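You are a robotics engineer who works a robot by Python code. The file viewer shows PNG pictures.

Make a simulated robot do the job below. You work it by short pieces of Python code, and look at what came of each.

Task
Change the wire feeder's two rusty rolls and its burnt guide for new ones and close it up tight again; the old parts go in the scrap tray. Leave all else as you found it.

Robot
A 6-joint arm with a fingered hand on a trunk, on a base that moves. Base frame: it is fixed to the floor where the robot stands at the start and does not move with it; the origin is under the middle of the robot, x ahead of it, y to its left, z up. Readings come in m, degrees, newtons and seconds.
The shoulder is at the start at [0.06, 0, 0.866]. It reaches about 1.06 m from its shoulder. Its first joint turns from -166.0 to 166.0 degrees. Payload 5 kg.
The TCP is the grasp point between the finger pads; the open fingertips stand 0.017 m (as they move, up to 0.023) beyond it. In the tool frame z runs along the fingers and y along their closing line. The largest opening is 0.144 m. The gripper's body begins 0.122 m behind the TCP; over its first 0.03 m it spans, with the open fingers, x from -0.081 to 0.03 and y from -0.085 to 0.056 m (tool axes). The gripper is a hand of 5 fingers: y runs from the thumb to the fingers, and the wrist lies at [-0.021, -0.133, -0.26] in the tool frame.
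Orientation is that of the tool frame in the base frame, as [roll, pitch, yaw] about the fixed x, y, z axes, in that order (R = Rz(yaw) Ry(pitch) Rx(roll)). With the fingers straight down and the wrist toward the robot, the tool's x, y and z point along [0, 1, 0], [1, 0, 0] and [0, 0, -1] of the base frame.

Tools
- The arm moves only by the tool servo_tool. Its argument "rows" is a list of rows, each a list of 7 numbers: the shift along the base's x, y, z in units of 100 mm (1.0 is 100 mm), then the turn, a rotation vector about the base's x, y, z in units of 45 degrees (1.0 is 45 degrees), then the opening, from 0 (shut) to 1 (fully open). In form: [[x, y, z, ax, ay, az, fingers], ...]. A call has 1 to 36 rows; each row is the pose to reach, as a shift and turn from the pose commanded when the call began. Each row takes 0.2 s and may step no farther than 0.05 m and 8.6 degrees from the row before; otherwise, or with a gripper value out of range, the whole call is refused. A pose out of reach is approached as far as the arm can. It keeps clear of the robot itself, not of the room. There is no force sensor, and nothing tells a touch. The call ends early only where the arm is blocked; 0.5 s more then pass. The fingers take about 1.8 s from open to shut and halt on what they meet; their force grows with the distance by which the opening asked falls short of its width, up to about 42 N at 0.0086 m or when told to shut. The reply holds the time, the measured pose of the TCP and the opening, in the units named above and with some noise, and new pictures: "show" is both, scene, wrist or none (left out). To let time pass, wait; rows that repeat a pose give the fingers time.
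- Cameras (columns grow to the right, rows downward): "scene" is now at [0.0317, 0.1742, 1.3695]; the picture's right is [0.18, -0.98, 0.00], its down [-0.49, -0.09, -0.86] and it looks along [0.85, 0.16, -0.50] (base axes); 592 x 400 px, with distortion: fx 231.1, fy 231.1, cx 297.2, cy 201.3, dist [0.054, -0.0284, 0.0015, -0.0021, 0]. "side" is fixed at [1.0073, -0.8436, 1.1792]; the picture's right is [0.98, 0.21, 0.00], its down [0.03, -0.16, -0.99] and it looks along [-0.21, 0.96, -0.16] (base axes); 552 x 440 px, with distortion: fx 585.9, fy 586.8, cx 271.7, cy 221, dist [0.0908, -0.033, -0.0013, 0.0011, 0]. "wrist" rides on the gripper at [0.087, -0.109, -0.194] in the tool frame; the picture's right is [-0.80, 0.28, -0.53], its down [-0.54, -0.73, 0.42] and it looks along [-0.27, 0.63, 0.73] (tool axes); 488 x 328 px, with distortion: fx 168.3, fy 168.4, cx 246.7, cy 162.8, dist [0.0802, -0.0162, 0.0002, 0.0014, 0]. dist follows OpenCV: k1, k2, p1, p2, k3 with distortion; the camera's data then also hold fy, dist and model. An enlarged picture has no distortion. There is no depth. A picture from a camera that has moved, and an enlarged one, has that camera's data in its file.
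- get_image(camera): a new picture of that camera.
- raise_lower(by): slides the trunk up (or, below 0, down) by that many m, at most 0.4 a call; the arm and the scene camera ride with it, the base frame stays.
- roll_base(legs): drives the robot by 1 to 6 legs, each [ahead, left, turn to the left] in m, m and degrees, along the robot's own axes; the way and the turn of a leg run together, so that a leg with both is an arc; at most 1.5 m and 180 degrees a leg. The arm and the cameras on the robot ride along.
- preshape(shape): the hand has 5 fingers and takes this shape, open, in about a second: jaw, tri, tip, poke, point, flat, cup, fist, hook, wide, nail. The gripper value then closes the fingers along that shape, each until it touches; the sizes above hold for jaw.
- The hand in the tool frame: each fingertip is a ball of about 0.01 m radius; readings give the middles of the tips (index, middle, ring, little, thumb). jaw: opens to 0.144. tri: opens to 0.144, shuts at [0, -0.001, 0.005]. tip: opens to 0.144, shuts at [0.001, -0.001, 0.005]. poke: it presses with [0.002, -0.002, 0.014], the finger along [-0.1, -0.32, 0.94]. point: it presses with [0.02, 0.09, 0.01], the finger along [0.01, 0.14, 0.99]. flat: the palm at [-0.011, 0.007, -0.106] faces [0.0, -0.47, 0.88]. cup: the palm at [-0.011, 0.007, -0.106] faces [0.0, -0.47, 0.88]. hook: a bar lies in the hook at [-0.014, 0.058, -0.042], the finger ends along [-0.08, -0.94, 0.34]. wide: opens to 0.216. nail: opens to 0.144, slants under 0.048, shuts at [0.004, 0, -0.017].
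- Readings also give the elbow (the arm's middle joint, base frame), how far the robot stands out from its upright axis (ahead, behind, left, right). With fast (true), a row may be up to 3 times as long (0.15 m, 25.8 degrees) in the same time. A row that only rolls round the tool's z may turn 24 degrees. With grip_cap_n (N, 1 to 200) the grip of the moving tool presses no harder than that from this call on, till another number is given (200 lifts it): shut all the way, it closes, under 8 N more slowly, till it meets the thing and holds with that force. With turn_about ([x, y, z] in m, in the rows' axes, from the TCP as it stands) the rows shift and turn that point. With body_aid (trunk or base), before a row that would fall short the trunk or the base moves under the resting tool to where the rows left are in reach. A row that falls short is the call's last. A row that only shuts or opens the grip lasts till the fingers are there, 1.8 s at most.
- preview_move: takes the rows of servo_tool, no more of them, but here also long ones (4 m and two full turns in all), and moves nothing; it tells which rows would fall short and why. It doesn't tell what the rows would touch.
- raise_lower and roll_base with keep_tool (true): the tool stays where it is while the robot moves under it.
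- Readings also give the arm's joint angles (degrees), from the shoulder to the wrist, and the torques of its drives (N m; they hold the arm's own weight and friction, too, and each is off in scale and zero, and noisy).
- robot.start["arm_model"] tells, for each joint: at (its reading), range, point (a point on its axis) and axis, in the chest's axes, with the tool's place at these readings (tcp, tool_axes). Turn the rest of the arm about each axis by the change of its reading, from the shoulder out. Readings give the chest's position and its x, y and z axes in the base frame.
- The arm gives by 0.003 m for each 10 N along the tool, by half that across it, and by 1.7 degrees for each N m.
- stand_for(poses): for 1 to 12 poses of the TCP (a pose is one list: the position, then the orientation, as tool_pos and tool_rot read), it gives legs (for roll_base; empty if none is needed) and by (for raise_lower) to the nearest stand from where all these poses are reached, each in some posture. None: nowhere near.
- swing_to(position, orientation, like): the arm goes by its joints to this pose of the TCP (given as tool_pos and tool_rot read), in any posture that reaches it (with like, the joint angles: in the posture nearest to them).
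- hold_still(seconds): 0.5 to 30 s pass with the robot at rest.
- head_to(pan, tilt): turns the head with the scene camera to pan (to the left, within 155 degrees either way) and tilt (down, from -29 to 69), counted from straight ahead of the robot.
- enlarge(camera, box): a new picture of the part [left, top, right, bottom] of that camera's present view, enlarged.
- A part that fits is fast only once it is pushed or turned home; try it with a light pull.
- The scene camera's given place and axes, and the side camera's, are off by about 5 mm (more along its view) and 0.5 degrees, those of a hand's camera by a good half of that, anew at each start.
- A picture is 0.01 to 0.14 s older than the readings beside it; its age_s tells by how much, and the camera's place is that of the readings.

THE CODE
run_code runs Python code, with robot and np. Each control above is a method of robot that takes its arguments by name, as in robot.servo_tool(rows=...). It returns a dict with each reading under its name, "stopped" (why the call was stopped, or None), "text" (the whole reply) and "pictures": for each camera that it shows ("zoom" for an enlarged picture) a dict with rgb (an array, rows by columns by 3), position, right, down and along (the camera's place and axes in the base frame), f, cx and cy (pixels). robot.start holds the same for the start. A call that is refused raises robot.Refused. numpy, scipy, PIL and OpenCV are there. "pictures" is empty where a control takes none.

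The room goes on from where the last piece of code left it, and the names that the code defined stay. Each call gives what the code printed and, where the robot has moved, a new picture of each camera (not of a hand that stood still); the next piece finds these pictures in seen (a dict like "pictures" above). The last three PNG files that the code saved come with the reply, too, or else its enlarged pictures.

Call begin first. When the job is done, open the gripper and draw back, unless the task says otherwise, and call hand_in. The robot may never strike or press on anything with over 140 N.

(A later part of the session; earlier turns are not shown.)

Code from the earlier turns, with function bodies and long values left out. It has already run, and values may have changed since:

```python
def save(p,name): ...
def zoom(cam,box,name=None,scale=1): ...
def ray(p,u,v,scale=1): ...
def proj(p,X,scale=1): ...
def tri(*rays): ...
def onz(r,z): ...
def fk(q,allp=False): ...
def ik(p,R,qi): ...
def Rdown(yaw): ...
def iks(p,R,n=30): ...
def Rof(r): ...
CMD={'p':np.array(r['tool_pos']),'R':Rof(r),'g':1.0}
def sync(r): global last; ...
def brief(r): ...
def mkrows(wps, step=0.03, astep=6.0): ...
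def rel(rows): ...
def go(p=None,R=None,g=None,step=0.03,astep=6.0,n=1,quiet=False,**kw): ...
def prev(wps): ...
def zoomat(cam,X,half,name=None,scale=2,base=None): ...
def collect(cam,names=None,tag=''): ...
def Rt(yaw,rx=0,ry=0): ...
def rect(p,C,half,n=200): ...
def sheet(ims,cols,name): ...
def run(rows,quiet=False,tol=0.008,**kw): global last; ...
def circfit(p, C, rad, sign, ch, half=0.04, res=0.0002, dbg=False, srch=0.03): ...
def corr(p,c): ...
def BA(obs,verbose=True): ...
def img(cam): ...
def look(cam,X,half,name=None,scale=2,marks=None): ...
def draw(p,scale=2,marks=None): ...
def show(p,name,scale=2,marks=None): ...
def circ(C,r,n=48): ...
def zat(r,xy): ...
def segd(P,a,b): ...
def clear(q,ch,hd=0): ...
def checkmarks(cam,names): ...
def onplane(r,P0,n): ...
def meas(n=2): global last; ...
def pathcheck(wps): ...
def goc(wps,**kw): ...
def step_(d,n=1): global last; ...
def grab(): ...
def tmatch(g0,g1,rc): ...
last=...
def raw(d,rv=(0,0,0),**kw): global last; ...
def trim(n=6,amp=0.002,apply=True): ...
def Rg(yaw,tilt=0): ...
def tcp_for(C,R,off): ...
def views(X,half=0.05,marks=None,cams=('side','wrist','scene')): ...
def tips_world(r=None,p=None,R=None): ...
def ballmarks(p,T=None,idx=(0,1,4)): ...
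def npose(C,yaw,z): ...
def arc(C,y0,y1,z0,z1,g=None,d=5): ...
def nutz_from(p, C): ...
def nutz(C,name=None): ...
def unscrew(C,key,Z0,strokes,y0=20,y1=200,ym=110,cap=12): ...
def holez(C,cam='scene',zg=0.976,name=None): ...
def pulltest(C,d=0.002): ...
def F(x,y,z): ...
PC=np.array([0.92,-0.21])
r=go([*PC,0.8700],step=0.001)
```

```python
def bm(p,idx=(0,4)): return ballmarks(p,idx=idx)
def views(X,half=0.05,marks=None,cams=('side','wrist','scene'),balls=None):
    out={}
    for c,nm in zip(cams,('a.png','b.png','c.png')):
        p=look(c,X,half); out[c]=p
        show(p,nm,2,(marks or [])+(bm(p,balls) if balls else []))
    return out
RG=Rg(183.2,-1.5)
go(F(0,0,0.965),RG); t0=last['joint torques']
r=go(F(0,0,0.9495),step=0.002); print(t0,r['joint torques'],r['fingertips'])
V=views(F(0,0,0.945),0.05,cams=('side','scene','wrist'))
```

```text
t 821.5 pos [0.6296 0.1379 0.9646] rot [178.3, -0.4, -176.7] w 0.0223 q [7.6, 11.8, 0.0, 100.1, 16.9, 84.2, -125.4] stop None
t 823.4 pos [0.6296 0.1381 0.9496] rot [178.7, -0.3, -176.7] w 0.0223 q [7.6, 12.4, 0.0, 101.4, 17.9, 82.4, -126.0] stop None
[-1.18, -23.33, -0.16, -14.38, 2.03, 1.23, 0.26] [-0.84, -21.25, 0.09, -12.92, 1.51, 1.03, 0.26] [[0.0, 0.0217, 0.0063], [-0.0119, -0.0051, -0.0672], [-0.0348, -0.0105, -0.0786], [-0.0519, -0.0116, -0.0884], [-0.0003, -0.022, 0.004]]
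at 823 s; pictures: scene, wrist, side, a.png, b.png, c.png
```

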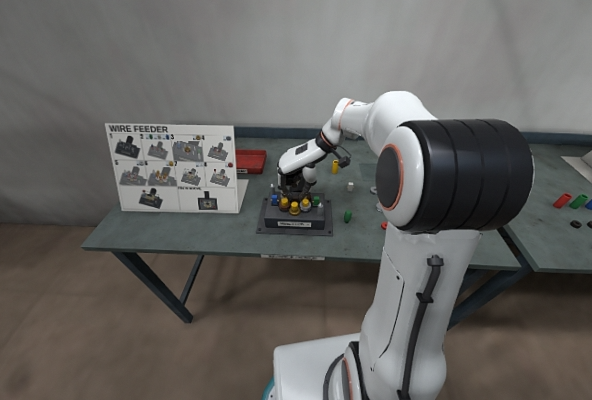

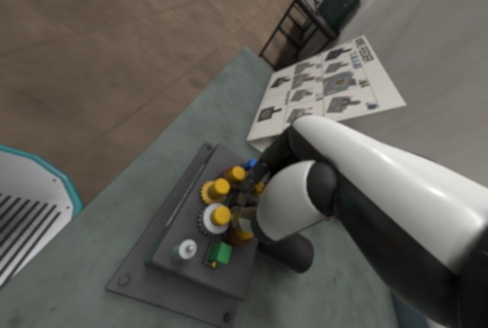

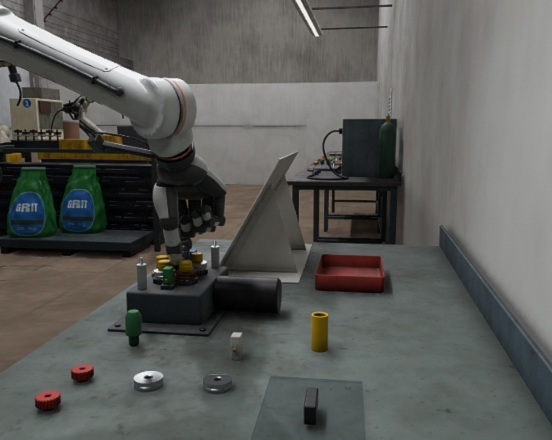

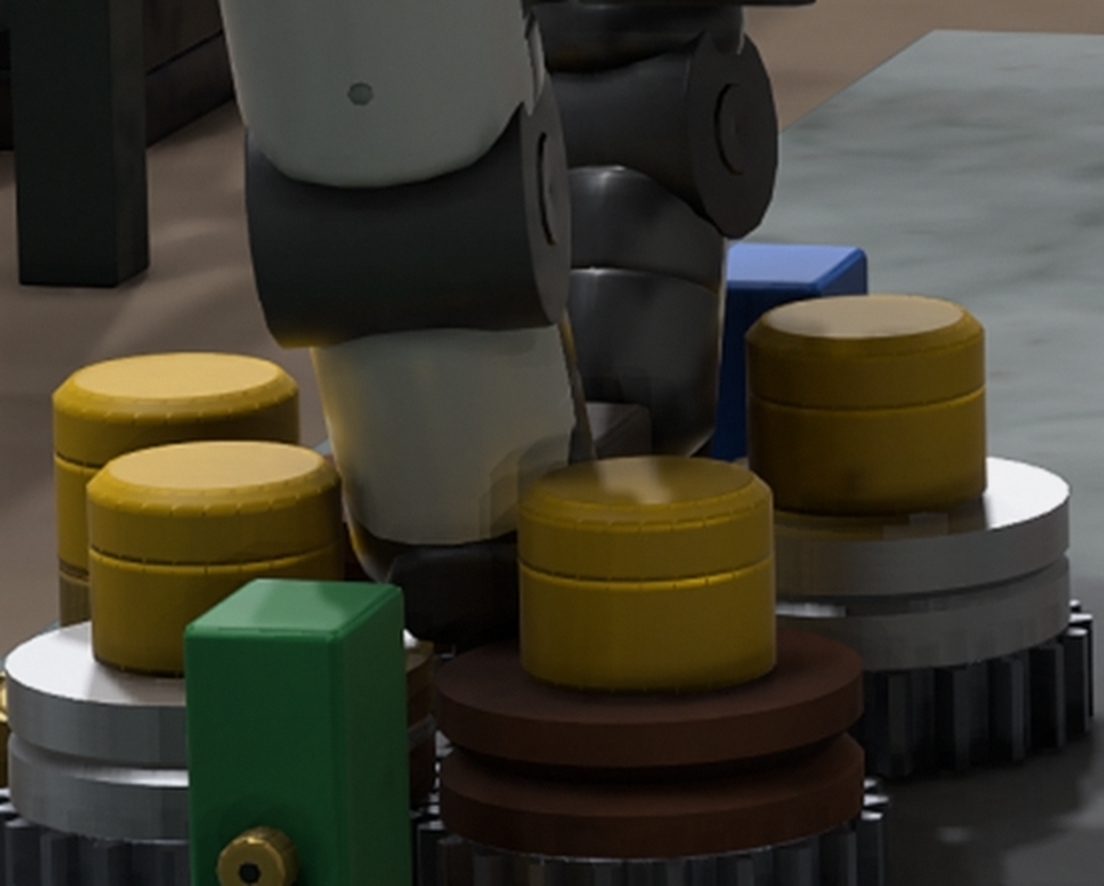

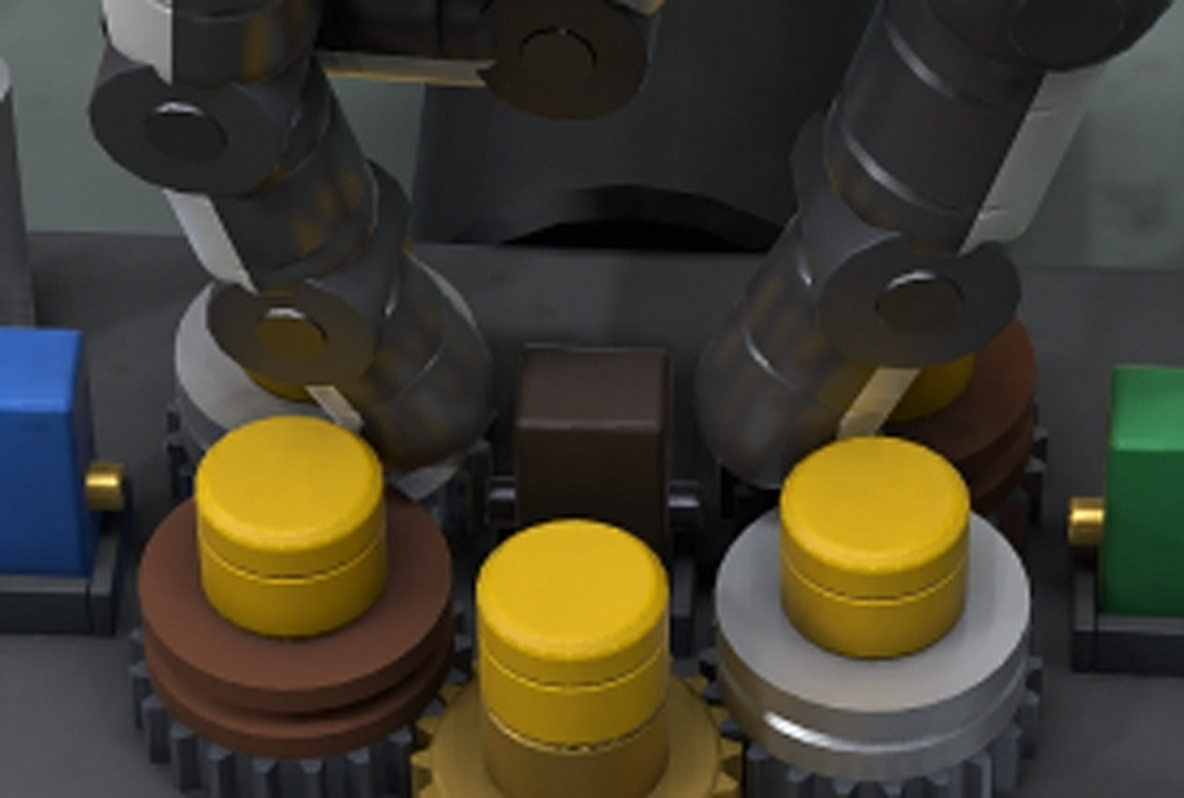

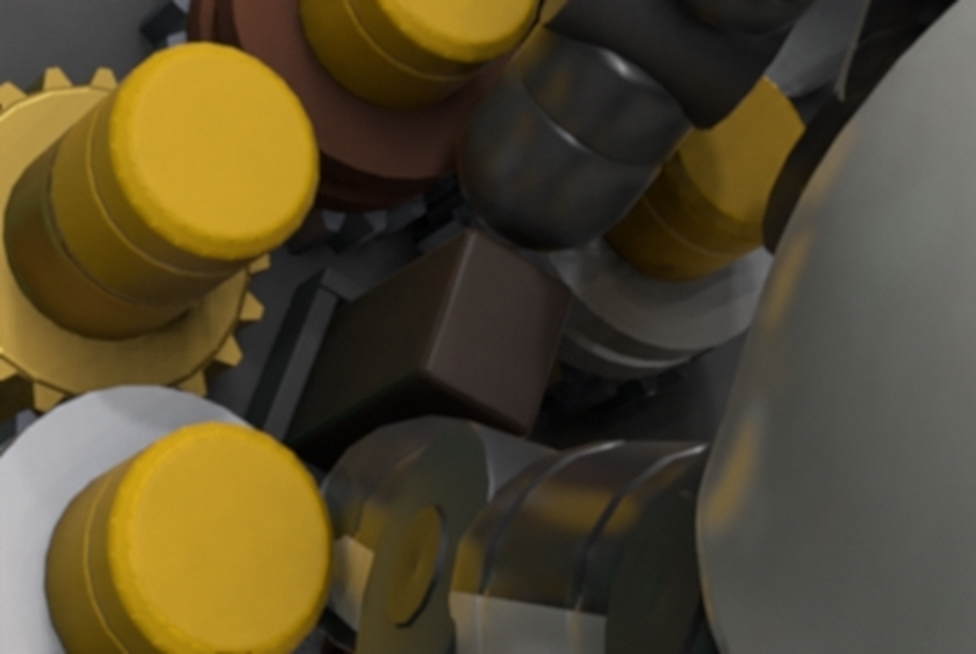

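```python
go(F(0,0,0.9485))
r=go(g=0.0,grip_cap_n=10); r=go(n=2); print(r['fingertips'],r['joint torques'])
ims=[look('scene',F(0,0,0.945),0.05)['rgb']]
for z in (0.951,0.9535,0.956):
    r=go(F(0,0,z),step=0.001); print(r['joint torques']); ims.append(look('scene',F(0,0,0.945),0.05)['rgb'])
sheet(ims,2,'a.png')
```

```text
t 823.9 pos [0.6303 0.1372 0.9498] rot [178.6, -0.5, -176.7] w 0.0244 q [7.6, 12.6, 0.0, 101.2, 17.8, 82.3, -125.9] stop None
t 825.2 pos [0.6301 0.1369 0.9497] rot [178.6, -0.3, -176.8] w 0.0145 q [7.6, 12.5, 0.0, 101.3, 17.9, 82.3, -125.9] stop None
t 825.9 pos [0.6301 0.1371 0.9496] rot [178.6, -0.3, -176.8] w 0.0144 q [7.6, 12.5, 0.0, 101.3, 17.9, 82.3, -125.9] stop None
[[0.002, 0.0147, 0.0062], [-0.0111, -0.0042, -0.0815], [-0.0357, -0.0079, -0.0919], [-0.0523, -0.0081, -0.0993], [-0.0003, -0.0184, 0.0038]] [-0.61, -21.52, -0.47, -13.38, 1.63, 1.06, 0.11]
t 826.8 pos [0.6298 0.1372 0.9499] rot [178.5, -0.3, -176.7] w 0.0141 q [7.6, 12.4, 0.0, 101.4, 18.0, 82.3, -126.0] stop None
[-0.79, -23.22, -0.25, -14.32, 1.96, 1.32, 0.23]
t 827.9 pos [0.6306 0.1377 0.9533] rot [178.5, -0.3, -176.7] w 0.0141 q [7.7, 12.2, 0.0, 101.2, 17.8, 82.7, -126.0] stop None
[-0.52, -22.6, 0.16, -15.01, 2.03, 1.36, 0.19]
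t 828.7 pos [0.6296 0.1373 0.955 ] rot [178.5, -0.3, -176.7] w 0.0141 q [7.7, 12.1, 0.0, 101.0, 17.6, 83.0, -125.9] stop None
[-0.53, -23.27, -0.43, -15.18, 1.96, 1.37, 0.15]
at 829 s; pictures: scene, wrist, side, a.png
```

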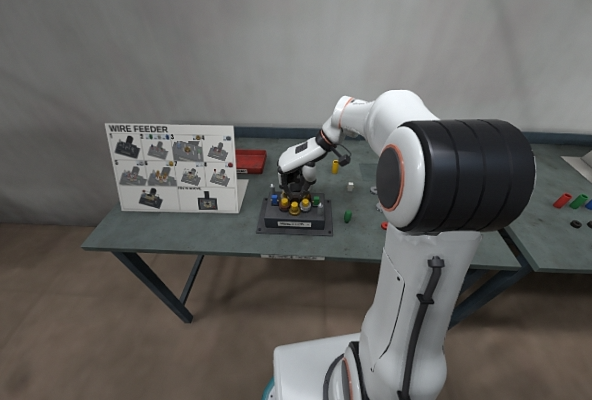

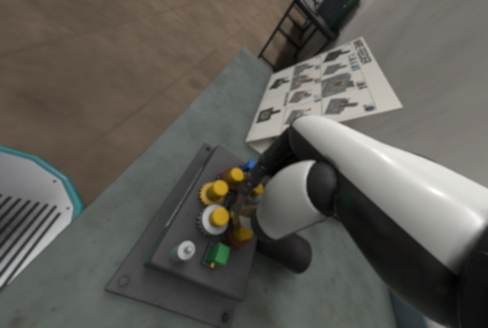

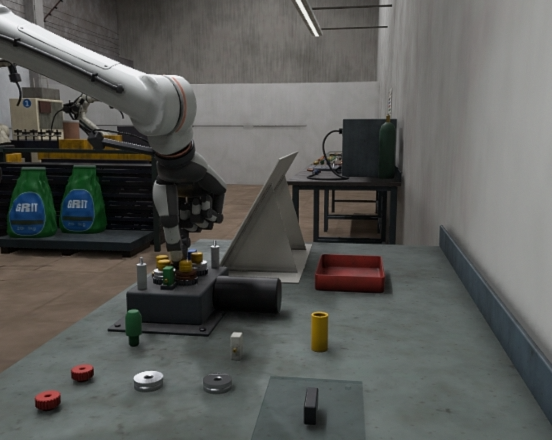

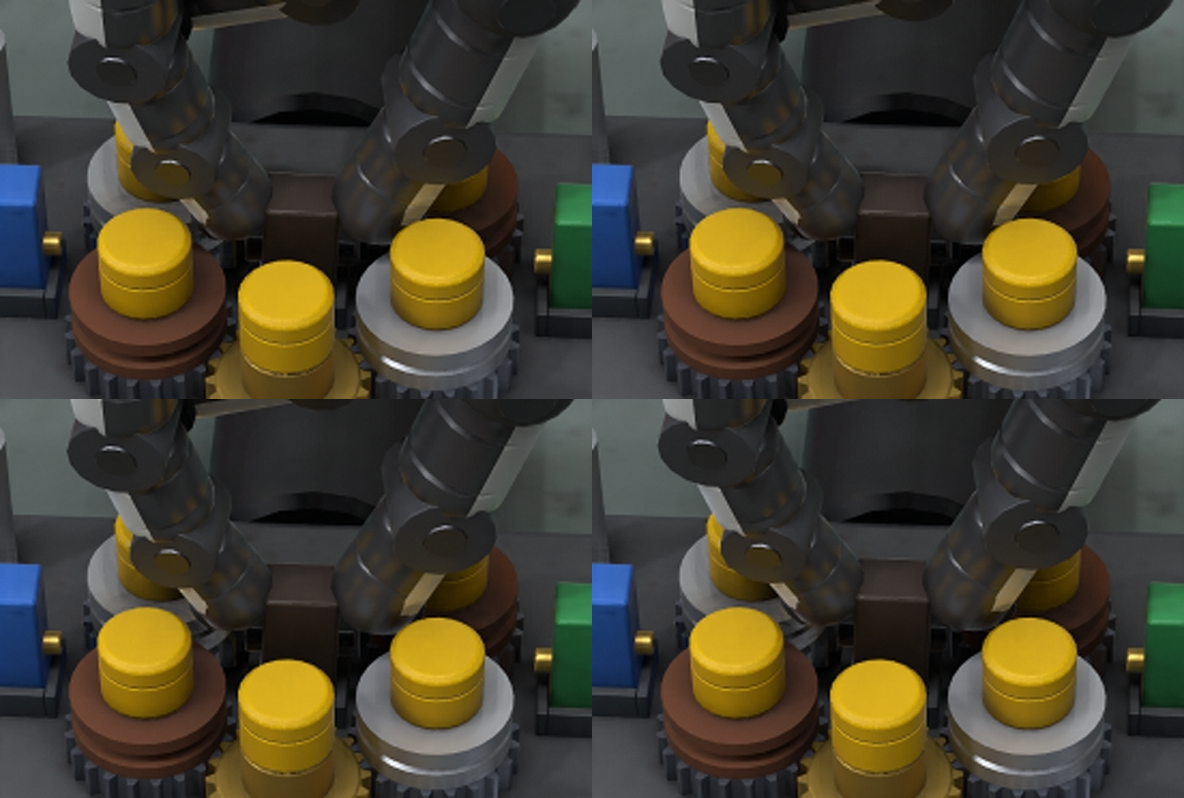

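```python
r=go(F(0,0,0.985),step=0.003,grip_cap_n=7); r=go(F(0,0,1.03),step=0.01)
V=views(F(0,0,0.95),0.075,cams=('side','scene'))
for b in ([0.17,0.0,1.0],[0.17,0.05,1.0],[0.17,0.1,1.0],[0.17,0.05,1.1]):
    ch=np.array(b)
    for p in ([0.93,0.35,0.87],[0.93,0.42,0.87]):
        s='%s %s '%(b,p)
        for yaw in (140,155,170,183):
            q,e=ik(np.array(p)-ch,Rdown(yaw),[0,50,0,50,10,60,-90]); s+='%d: e%.3f q4 %d c%.3f | '%(yaw,e,q[3],clear(q,ch).min())
        print(s)
```

```text
t 831.2 pos [0.6304 0.1379 0.9841] rot [178.5, -0.3, -176.7] w 0.0139 q [7.7, 11.0, 0.0, 98.3, 15.3, 86.7, -124.6] stop None
t 832.7 pos [0.6296 0.1375 1.0293] rot [178.5, -0.3, -176.7] w 0.0134 q [7.7, 9.4, 0.0, 93.9, 12.0, 92.6, -123.1] stop None
[0.17, 0.0, 1.0] [0.93, 0.35, 0.87] 140: e0.000 q4 65 c0.018 | 155: e0.000 q4 56 c0.049 | 170: e0.000 q4 41 c0.085 | 183: e0.002 q4 11 c0.113 | 
[0.17, 0.0, 1.0] [0.93, 0.42, 0.87] 140: e0.000 q4 55 c0.011 | 155: e0.000 q4 45 c0.018 | 170: e0.000 q4 21 c0.041 | 183: e0.019 q4 11 c0.059 | 
[0.17, 0.05, 1.0] [0.93, 0.35, 0.87] 140: e0.000 q4 70 c0.018 | 155: e0.000 q4 61 c0.049 | 170: e0.000 q4 48 c0.085 | 183: e0.000 q4 29 c0.114 | 
[0.17, 0.05, 1.0] [0.93, 0.42, 0.87] 140: e0.000 q4 63 c0.011 | 155: e0.000 q4 53 c0.018 | 170: e0.000 q4 38 c0.041 | 183: e0.007 q4 11 c0.065 | 
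[0.17, 0.1, 1.0] [0.93, 0.35, 0.87] 140: e0.000 q4 74 c0.018 | 155: e0.000 q4 65 c0.049 | 170: e0.000 q4 52 c0.085 | 183: e0.000 q4 37 c0.111 | 
[0.17, 0.1, 1.0] [0.93, 0.42, 0.87] 140: e0.000 q4 68 c0.011 | 155: e0.000 q4 59 c0.018 | 170: e0.000 q4 46 c0.041 | 183: e0.000 q4 24 c0.056 | 
[0.17, 0.05, 1.1] [0.93, 0.35, 0.87] 140: e0.000 q4 74 c0.018 | 155: e0.000 q4 65 c0.049 | 170: e0.000 q4 53 c0.085 | 183: e0.000 q4 37 c0.114 | 
[0.17, 0.05, 1.1] [0.93, 0.42, 0.87] 140: e0.000 q4 67 c0.011 | 155: e0.000 q4 58 c0.018 | 170: e0.000 q4 44 c0.041 | 183: e0.000 q4 17 c0.069 |
at 833 s; pictures: scene, wrist, side, a.png, b.png
```

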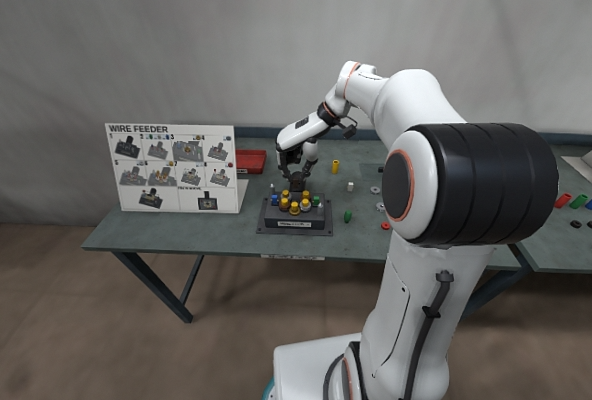

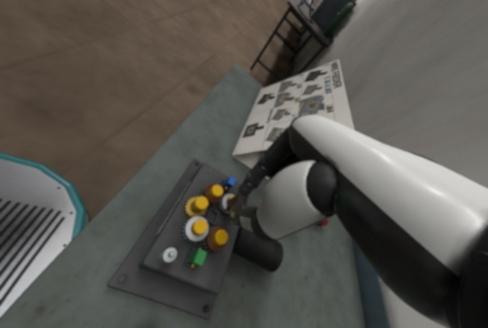

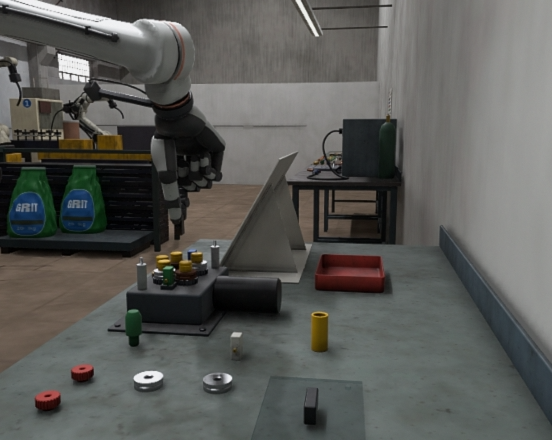

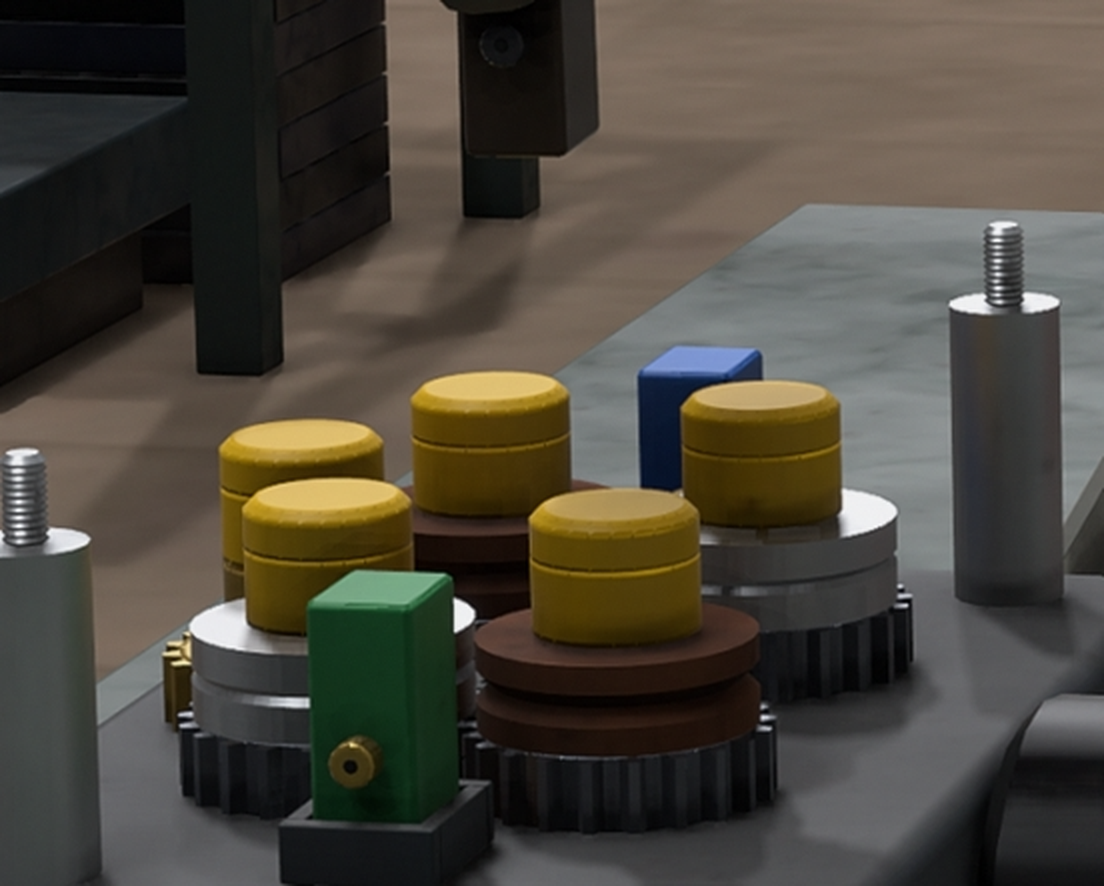

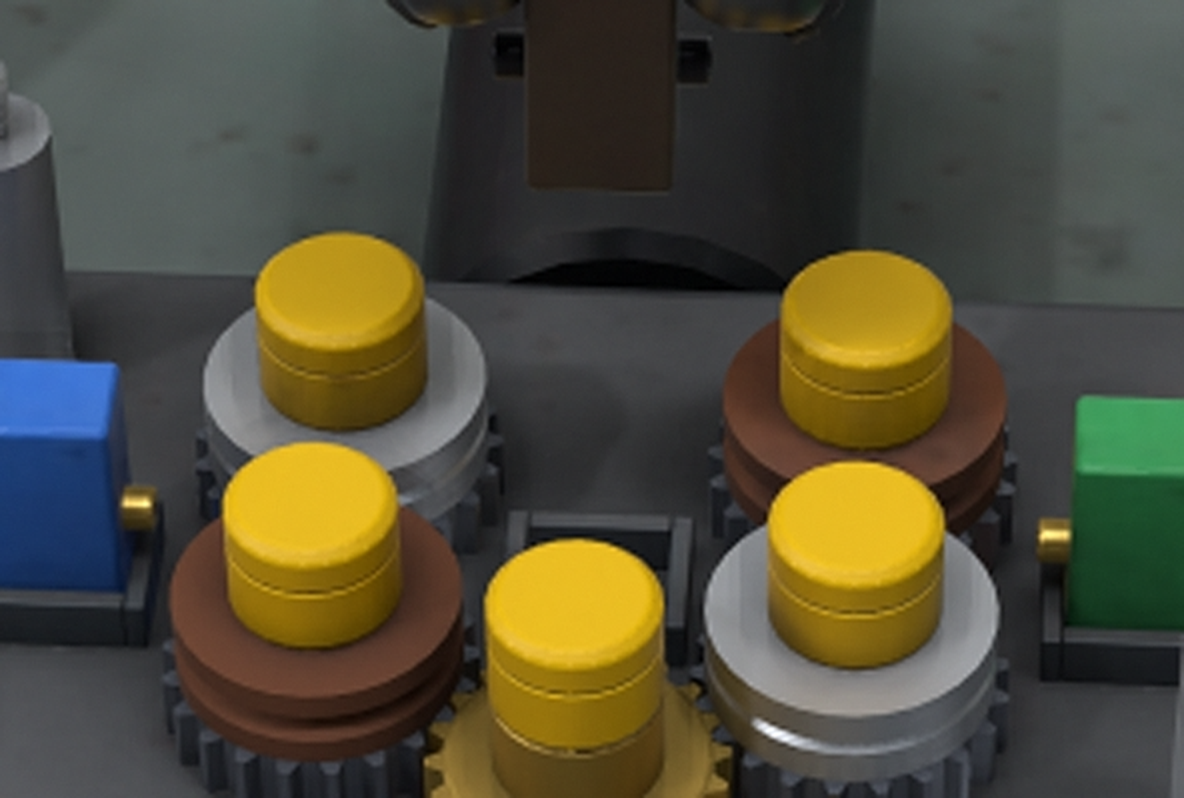

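```python
def base_to(x,y):
    bx,by,h=last['robot x, y, heading']; h=np.radians(h); d=np.array([x-bx,y-by])
    r=robot.roll_base(legs=[[float(d@[np.cos(h),np.sin(h)]),float(d@[-np.sin(h),np.cos(h)]),0.0]]); sync(r); print(r['robot x, y, heading'],r['stopped'],r['grip_width']); assert not r['stopped']
goc([([0.78,-0.04,1.03],Rdown(172),None)],step=0.02)
base_to(0.17,0.08)
goc([([0.91,0.22,0.99],Rdown(174),None),([0.89,0.35,0.96],None,None),([0.89,0.35,0.915],None,None)],step=0.02)
V=views([0.89,0.35,0.88],0.1,cams=('side','wrist'))
```

```text
ik err 0.0000 card clear 0.178 qmin [  10.   11.    0.   62.    3.   94. -128.] qmax [  25.   32.    0.   91.   11.  107. -124.]
t 836.1 pos [ 0.78   -0.0397  1.0295] rot [180.0, -0.3, 172.2] w 0.0138 q [24.9, 32.4, 0.0, 61.3, 2.6, 107.6, -128.3] stop None
[0.1773, 0.0852, 15.0] None 0.0139
ik err 0.0000 card clear 0.069 qmin [   5.   35.    0.   50.    4.   82. -126.] qmax [  22.   43.    0.   63.   15.  106. -108.]
t 842.0 pos [0.8885 0.3503 0.9149] rot [-179.9, -0.3, 173.9] w 0.0139 q [5.0, 41.4, 0.0, 62.9, 14.8, 81.8, -109.4] stop None
at 842 s; pictures: scene, wrist, side, a.png, b.png
```

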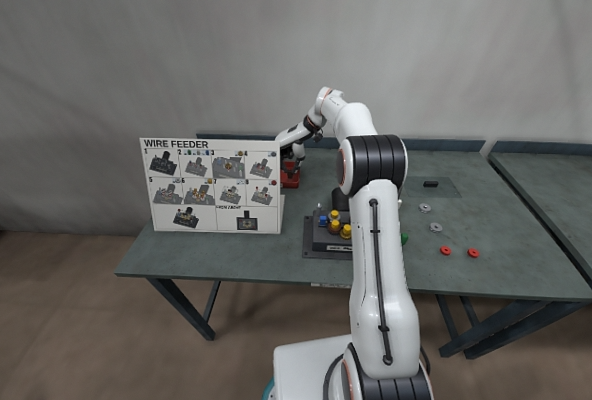

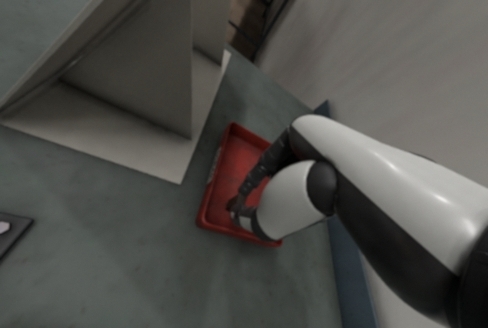

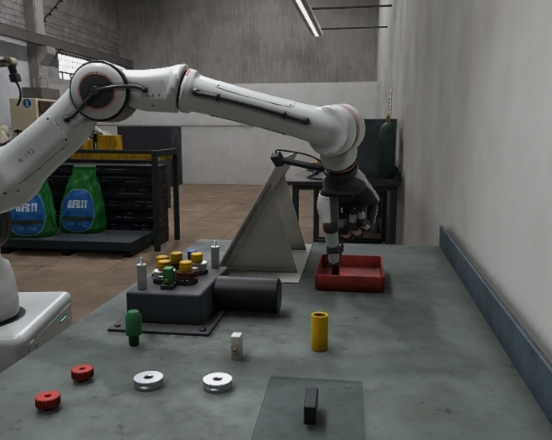

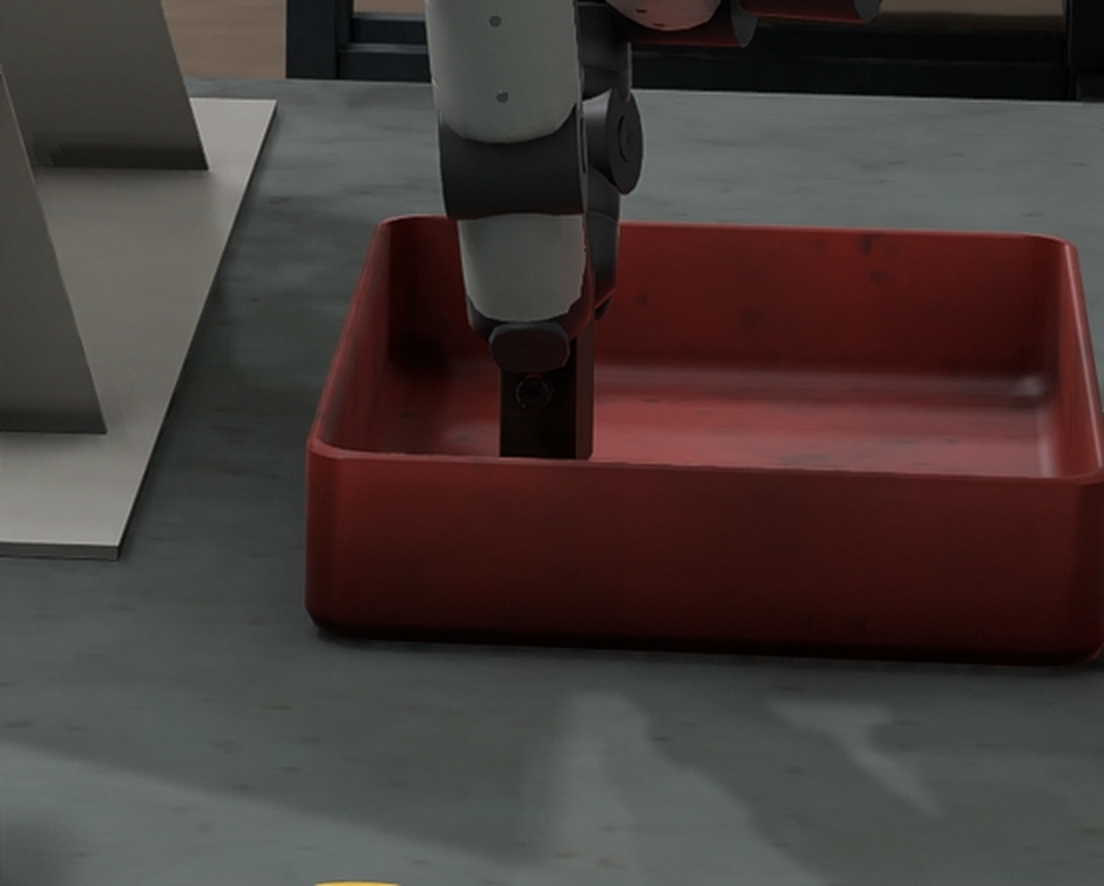

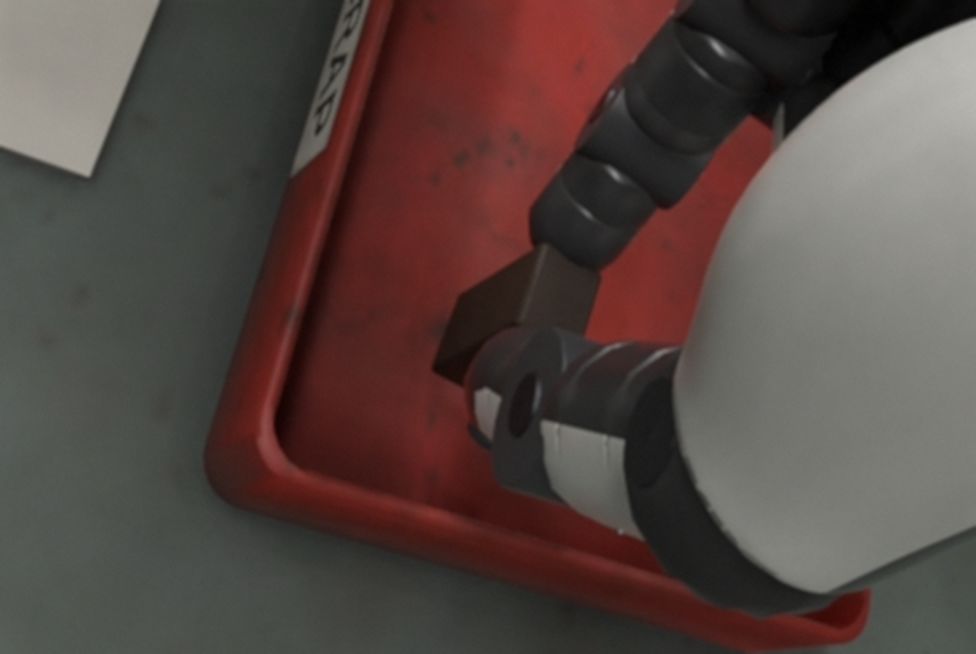

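```python
go([0.89,0.362,0.91]); r=go([0.89,0.362,0.8925],step=0.003)
go(g=0.19,n=3); go(n=1)
go([0.89,0.362,0.96],step=0.012)
look('wrist',[0.89,0.362,0.87],0.1,'a.png')
goc([([0.91,0.22,0.99],None,None),([0.85,0.12,1.03],None,None)])
base_to(0.10,-0.08)
robot.preshape(shape='tri');CMD['g']=1.0; go(g=0.22)
robot.head_to(pan=-8,tilt=45)
p=look('scene',F(0,0,0.935),0.085,'b.png',marks=[circ(F(sx*0.0195,sy*0.0345,0.950),0.009) for sx in (1,-1) for sy in (1,-1)])
```

```text
t 842.7 pos [0.8884 0.3608 0.9086] rot [-179.8, -0.3, 173.9] w 0.0139 q [4.0, 42.1, 0.0, 62.5, 15.0, 80.8, -108.3] stop None
t 844.1 pos [0.8895 0.3608 0.8931] rot [-179.8, -0.2, 173.9] w 0.014 q [4.1, 42.7, 0.0, 63.8, 16.3, 79.0, -109.1] stop None
t 845.8 pos [0.8891 0.3615 0.8925] rot [-179.8, -0.3, 173.9] w 0.0279 q [4.1, 42.7, 0.0, 63.9, 16.4, 78.9, -109.1] stop None
t 846.2 pos [0.8891 0.3614 0.8926] rot [-179.8, -0.3, 173.9] w 0.0279 q [4.1, 42.7, 0.0, 63.9, 16.4, 78.8, -109.1] stop None
t 848.0 pos [0.8901 0.3607 0.9589] rot [-179.9, -0.3, 173.9] w 0.0279 q [4.1, 41.0, 0.0, 57.3, 11.4, 87.1, -106.7] stop None
ik err 0.0000 card clear 0.087 qmin [   6.   32.    0.   50.    2.   89. -131.] qmax [  25.   43.    0.   62.   11.  108. -109.]
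t 851.0 pos [0.8489 0.1195 1.0295] rot [-180.0, -0.1, 174.0] w 0.0278 q [25.3, 31.6, 0.0, 62.6, 2.2, 108.3, -130.7] stop None
[0.1021, -0.0813, 15.1] None 0.0278
t 856.2 pos [ 0.7724 -0.0421  1.0298] rot [-180.0, -0.1, 174.0] w 0.032 q [25.3, 31.6, 0.0, 62.6, 2.2, 108.3, -130.7] stop None
at 857 s; pictures: scene, wrist, side, a.png, b.png
```

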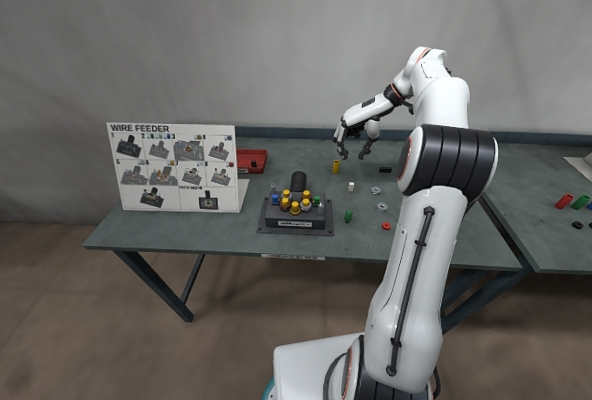

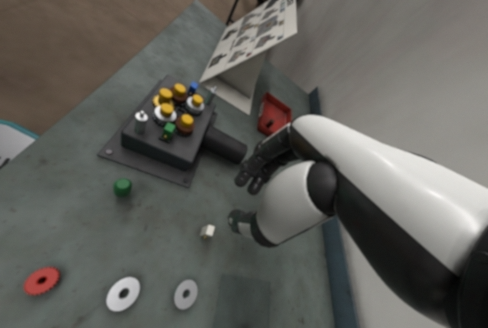

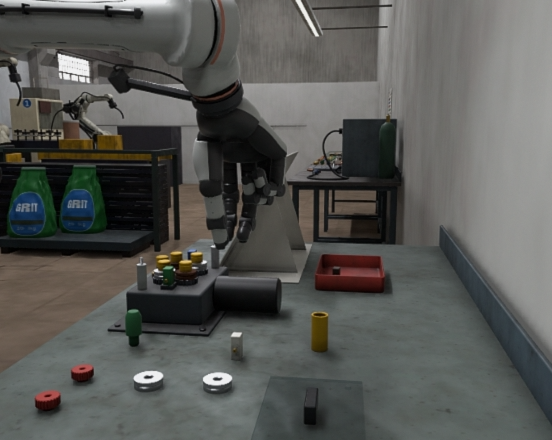

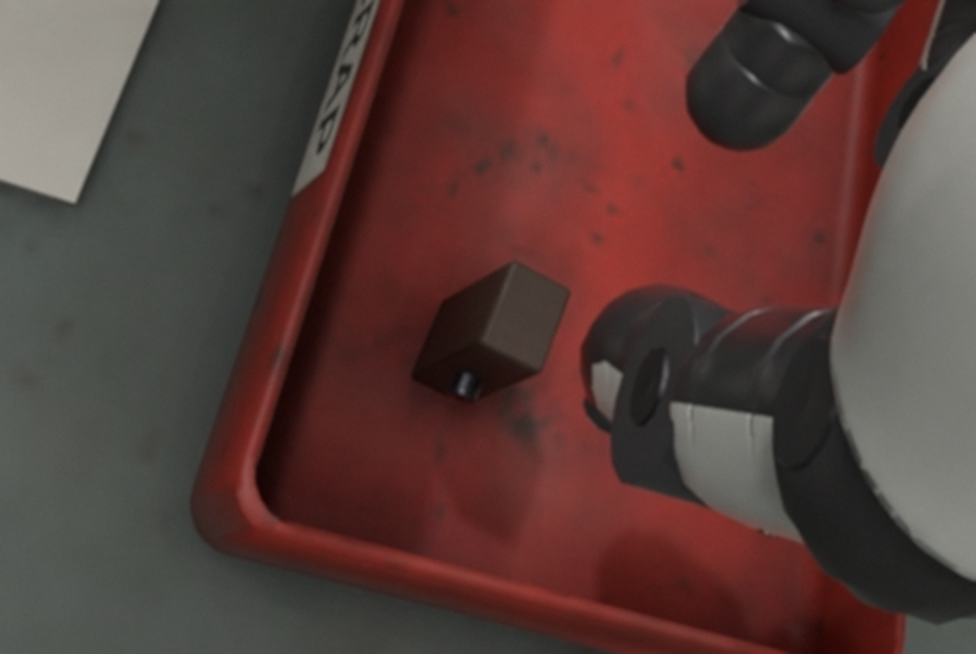

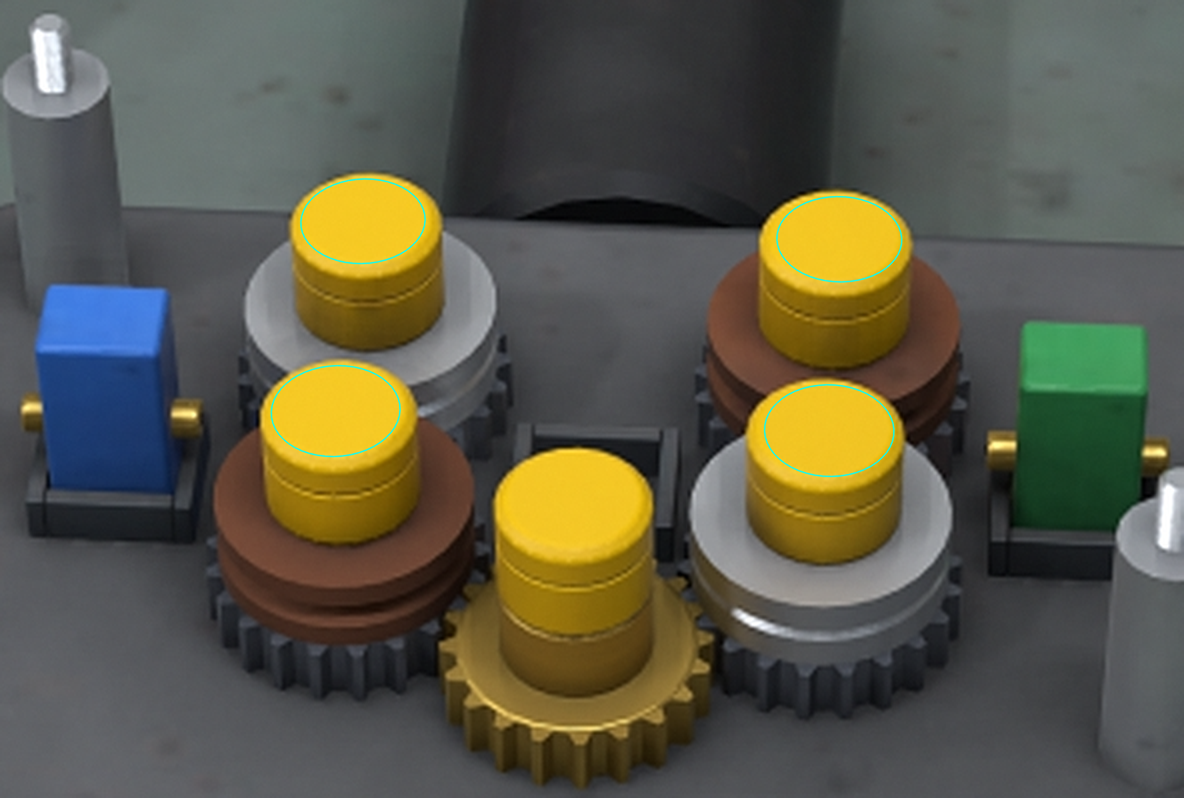

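```python
BR=F(0.0195,-0.034,0);FL=F(-0.0195,0.034,0)
COFF=np.array([0,0.002,0])
def cpose(C,yaw,z,off=None,tilt=0): R=Rg(yaw,tilt); return tcp_for([C[0],C[1],z],R,COFF if off is None else off),R
YB=43
goc([(*cpose(BR,110,1.02),0.21),(*cpose(BR,YB,1.0),None),(*cpose(BR,YB,0.975),None)])
trim()
r=go(*cpose(BR,YB,0.951),step=0.004)
V=views([*BR[:2],0.945],0.055)
```

```text
ik err 0.0000 card clear 0.137 qmin [ -19.  -10.    0.   70.  -63.   43. -123.] qmax [ 24.  26.   0. 116.  17. 100.  74.]
t 864.0 pos [0.6498 0.1058 0.9763] rot [-179.8, 0.3, 42.9] w 0.0314 q [-18.1, 4.5, 0.0, 106.9, -62.4, 79.8, 72.8] stop None
trim [-0.5  0.   0.6] [ 0.13 -0.41 -0.03]
t 869.2 pos [0.6487 0.1063 0.9505] rot [179.9, 0.0, 43.0] w 0.0314 q [-18.3, 5.3, 0.0, 109.7, -62.6, 76.2, 77.2] stop None
at 869 s; pictures: scene, wrist, side, a.png, b.png, c.png
```

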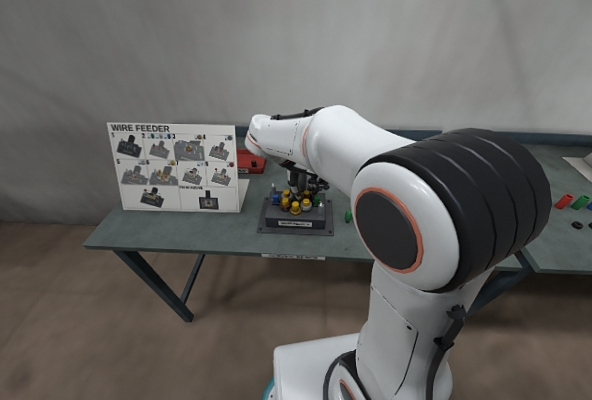

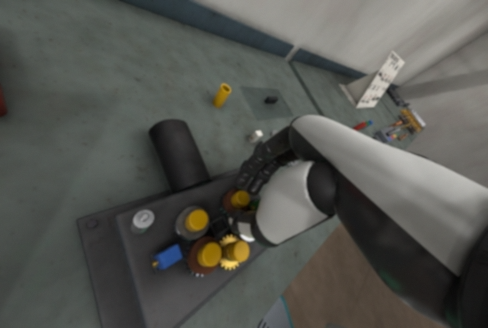

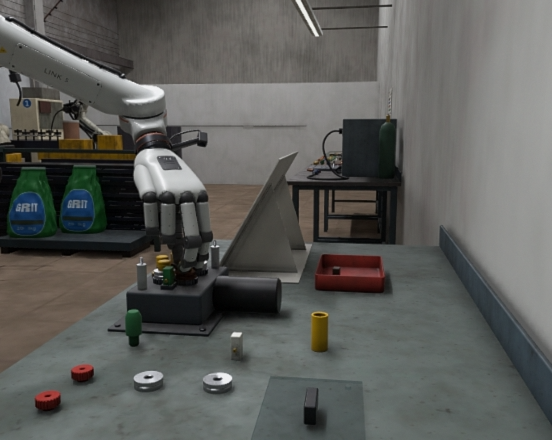

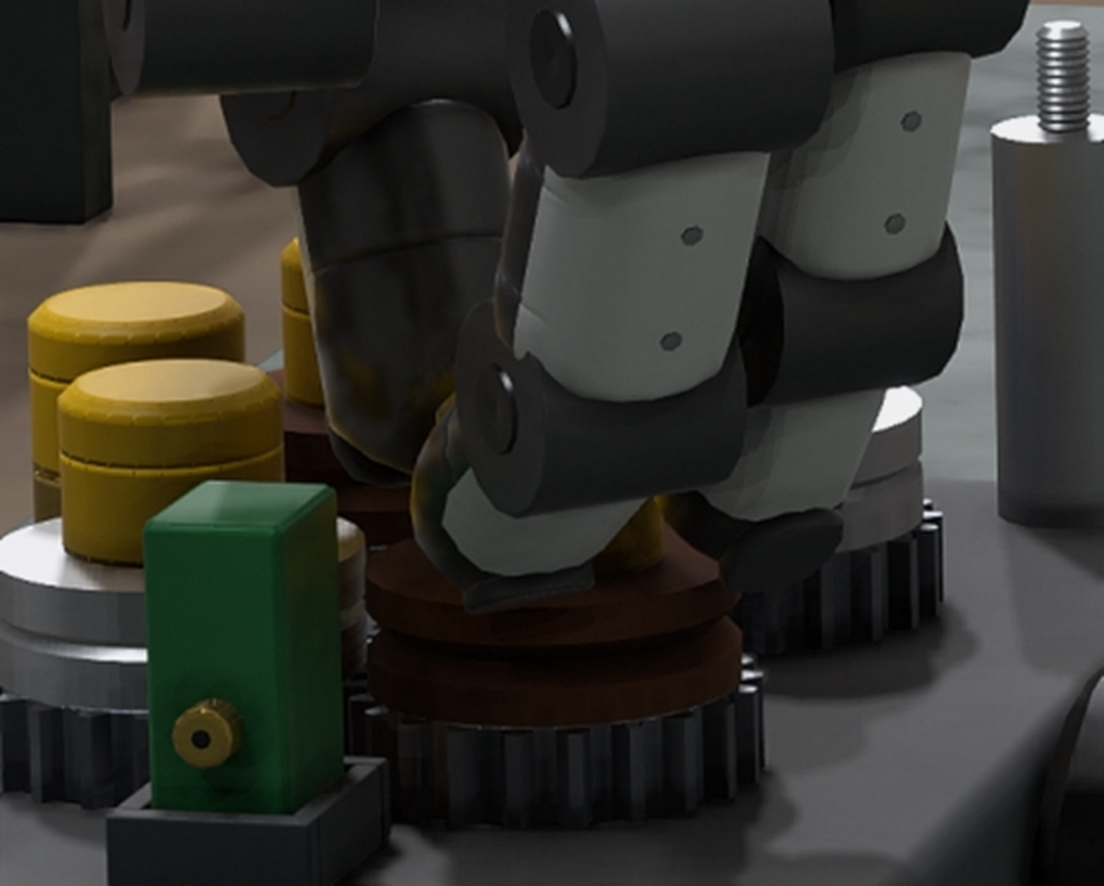

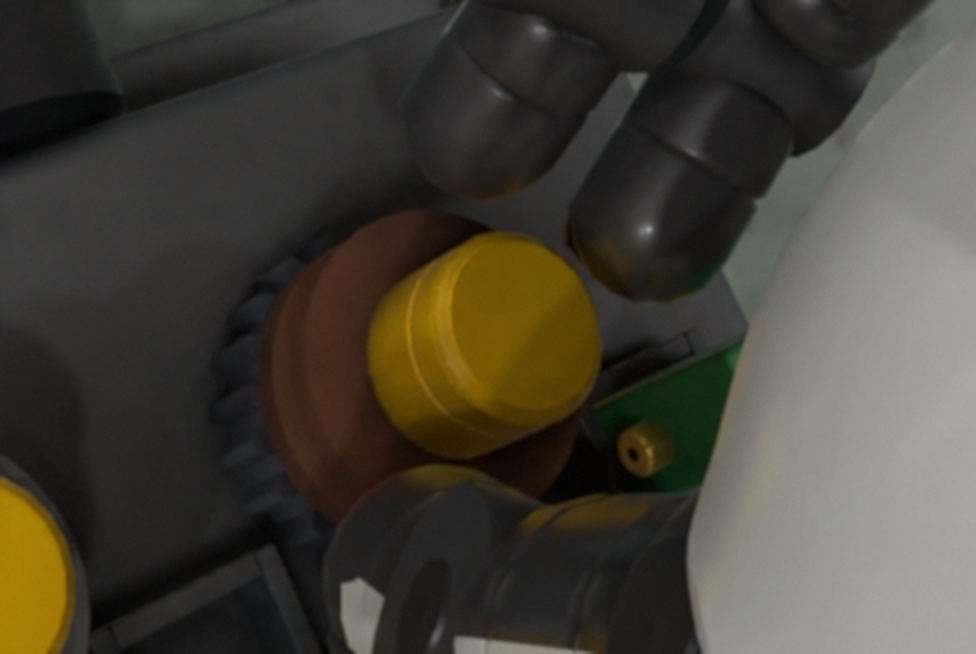

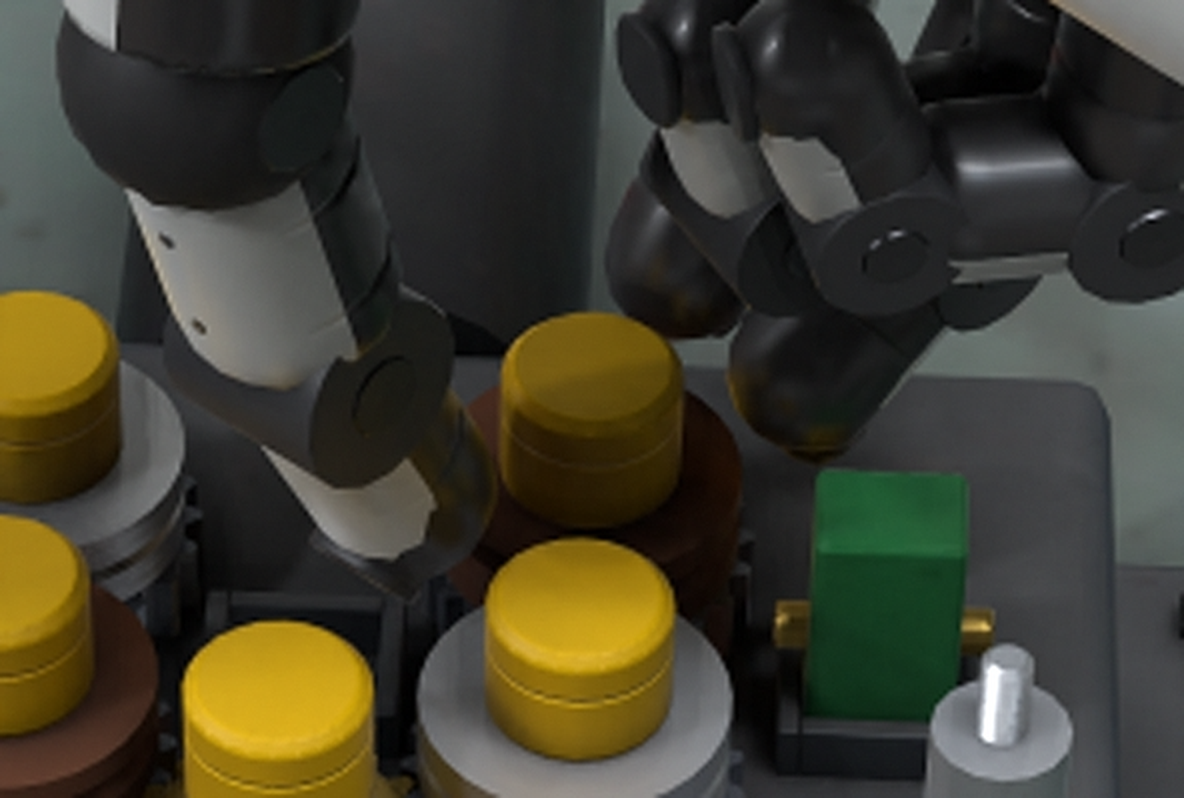

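```python
go(*cpose(BR,YB,0.9497))
r=go(g=0.0,grip_cap_n=12); r=go(n=2); print(r['fingertips'],r['joint torques'])
ims=[look('scene',[*BR[:2],0.945],0.05)['rgb']]
for z in (0.951,0.9525,0.954):
    r=go(*cpose(BR,YB,z),step=0.001); print(r['joint torques']); ims.append(look('scene',[*BR[:2],0.945],0.05)['rgb'])
sheet(ims,2,'a.png')
look('side',[*BR[:2],0.94],0.05,'b.png');
```

```text
t 869.6 pos [0.6486 0.1054 0.9492] rot [179.9, 0.0, 43.0] w 0.0314 q [-18.3, 5.3, 0.0, 109.8, -62.6, 76.1, 77.3] stop None
t 871.1 pos [0.6487 0.1051 0.9491] rot [179.8, 0.0, 43.0] w 0.0149 q [-18.3, 5.3, 0.0, 109.9, -62.7, 76.1, 77.4] stop None
t 871.8 pos [0.6487 0.1051 0.9491] rot [179.8, 0.0, 43.0] w 0.0149 q [-18.3, 5.3, 0.0, 109.9, -62.6, 76.1, 77.4] stop None
[[0.013, 0.0168, 0.0055], [-0.0118, 0.0159, 0.0056], [-0.0361, -0.0086, -0.0919], [-0.0516, -0.0078, -0.0991], [-0.0006, -0.0181, 0.0041]] [-1.05, -20.8, 0.06, -15.57, -2.11, -0.47, 0.26]
t 872.7 pos [0.6488 0.1053 0.9495] rot [179.9, 0.1, 43.0] w 0.0139 q [-18.4, 5.4, 0.0, 109.7, -62.6, 76.3, 77.2] stop None
[-1.95, -21.99, -0.02, -17.44, -2.53, -0.82, 0.37]
t 873.3 pos [0.6499 0.1065 0.9502] rot [179.9, 0.1, 43.0] w 0.0136 q [-18.4, 5.4, 0.0, 109.6, -62.6, 76.3, 77.1] stop None
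[-1.92, -23.38, -0.24, -18.66, -2.89, -1.13, 0.32]
t 874.0 pos [0.6493 0.1059 0.9551] rot [180.0, -0.1, 43.1] w 0.0136 q [-18.3, 5.1, 0.0, 109.3, -62.6, 76.7, 76.5] stop None
[-0.34, -20.16, 0.16, -15.21, -2.24, -0.36, 0.23]
at 874 s; pictures: scene, wrist, side, a.png, b.png
```

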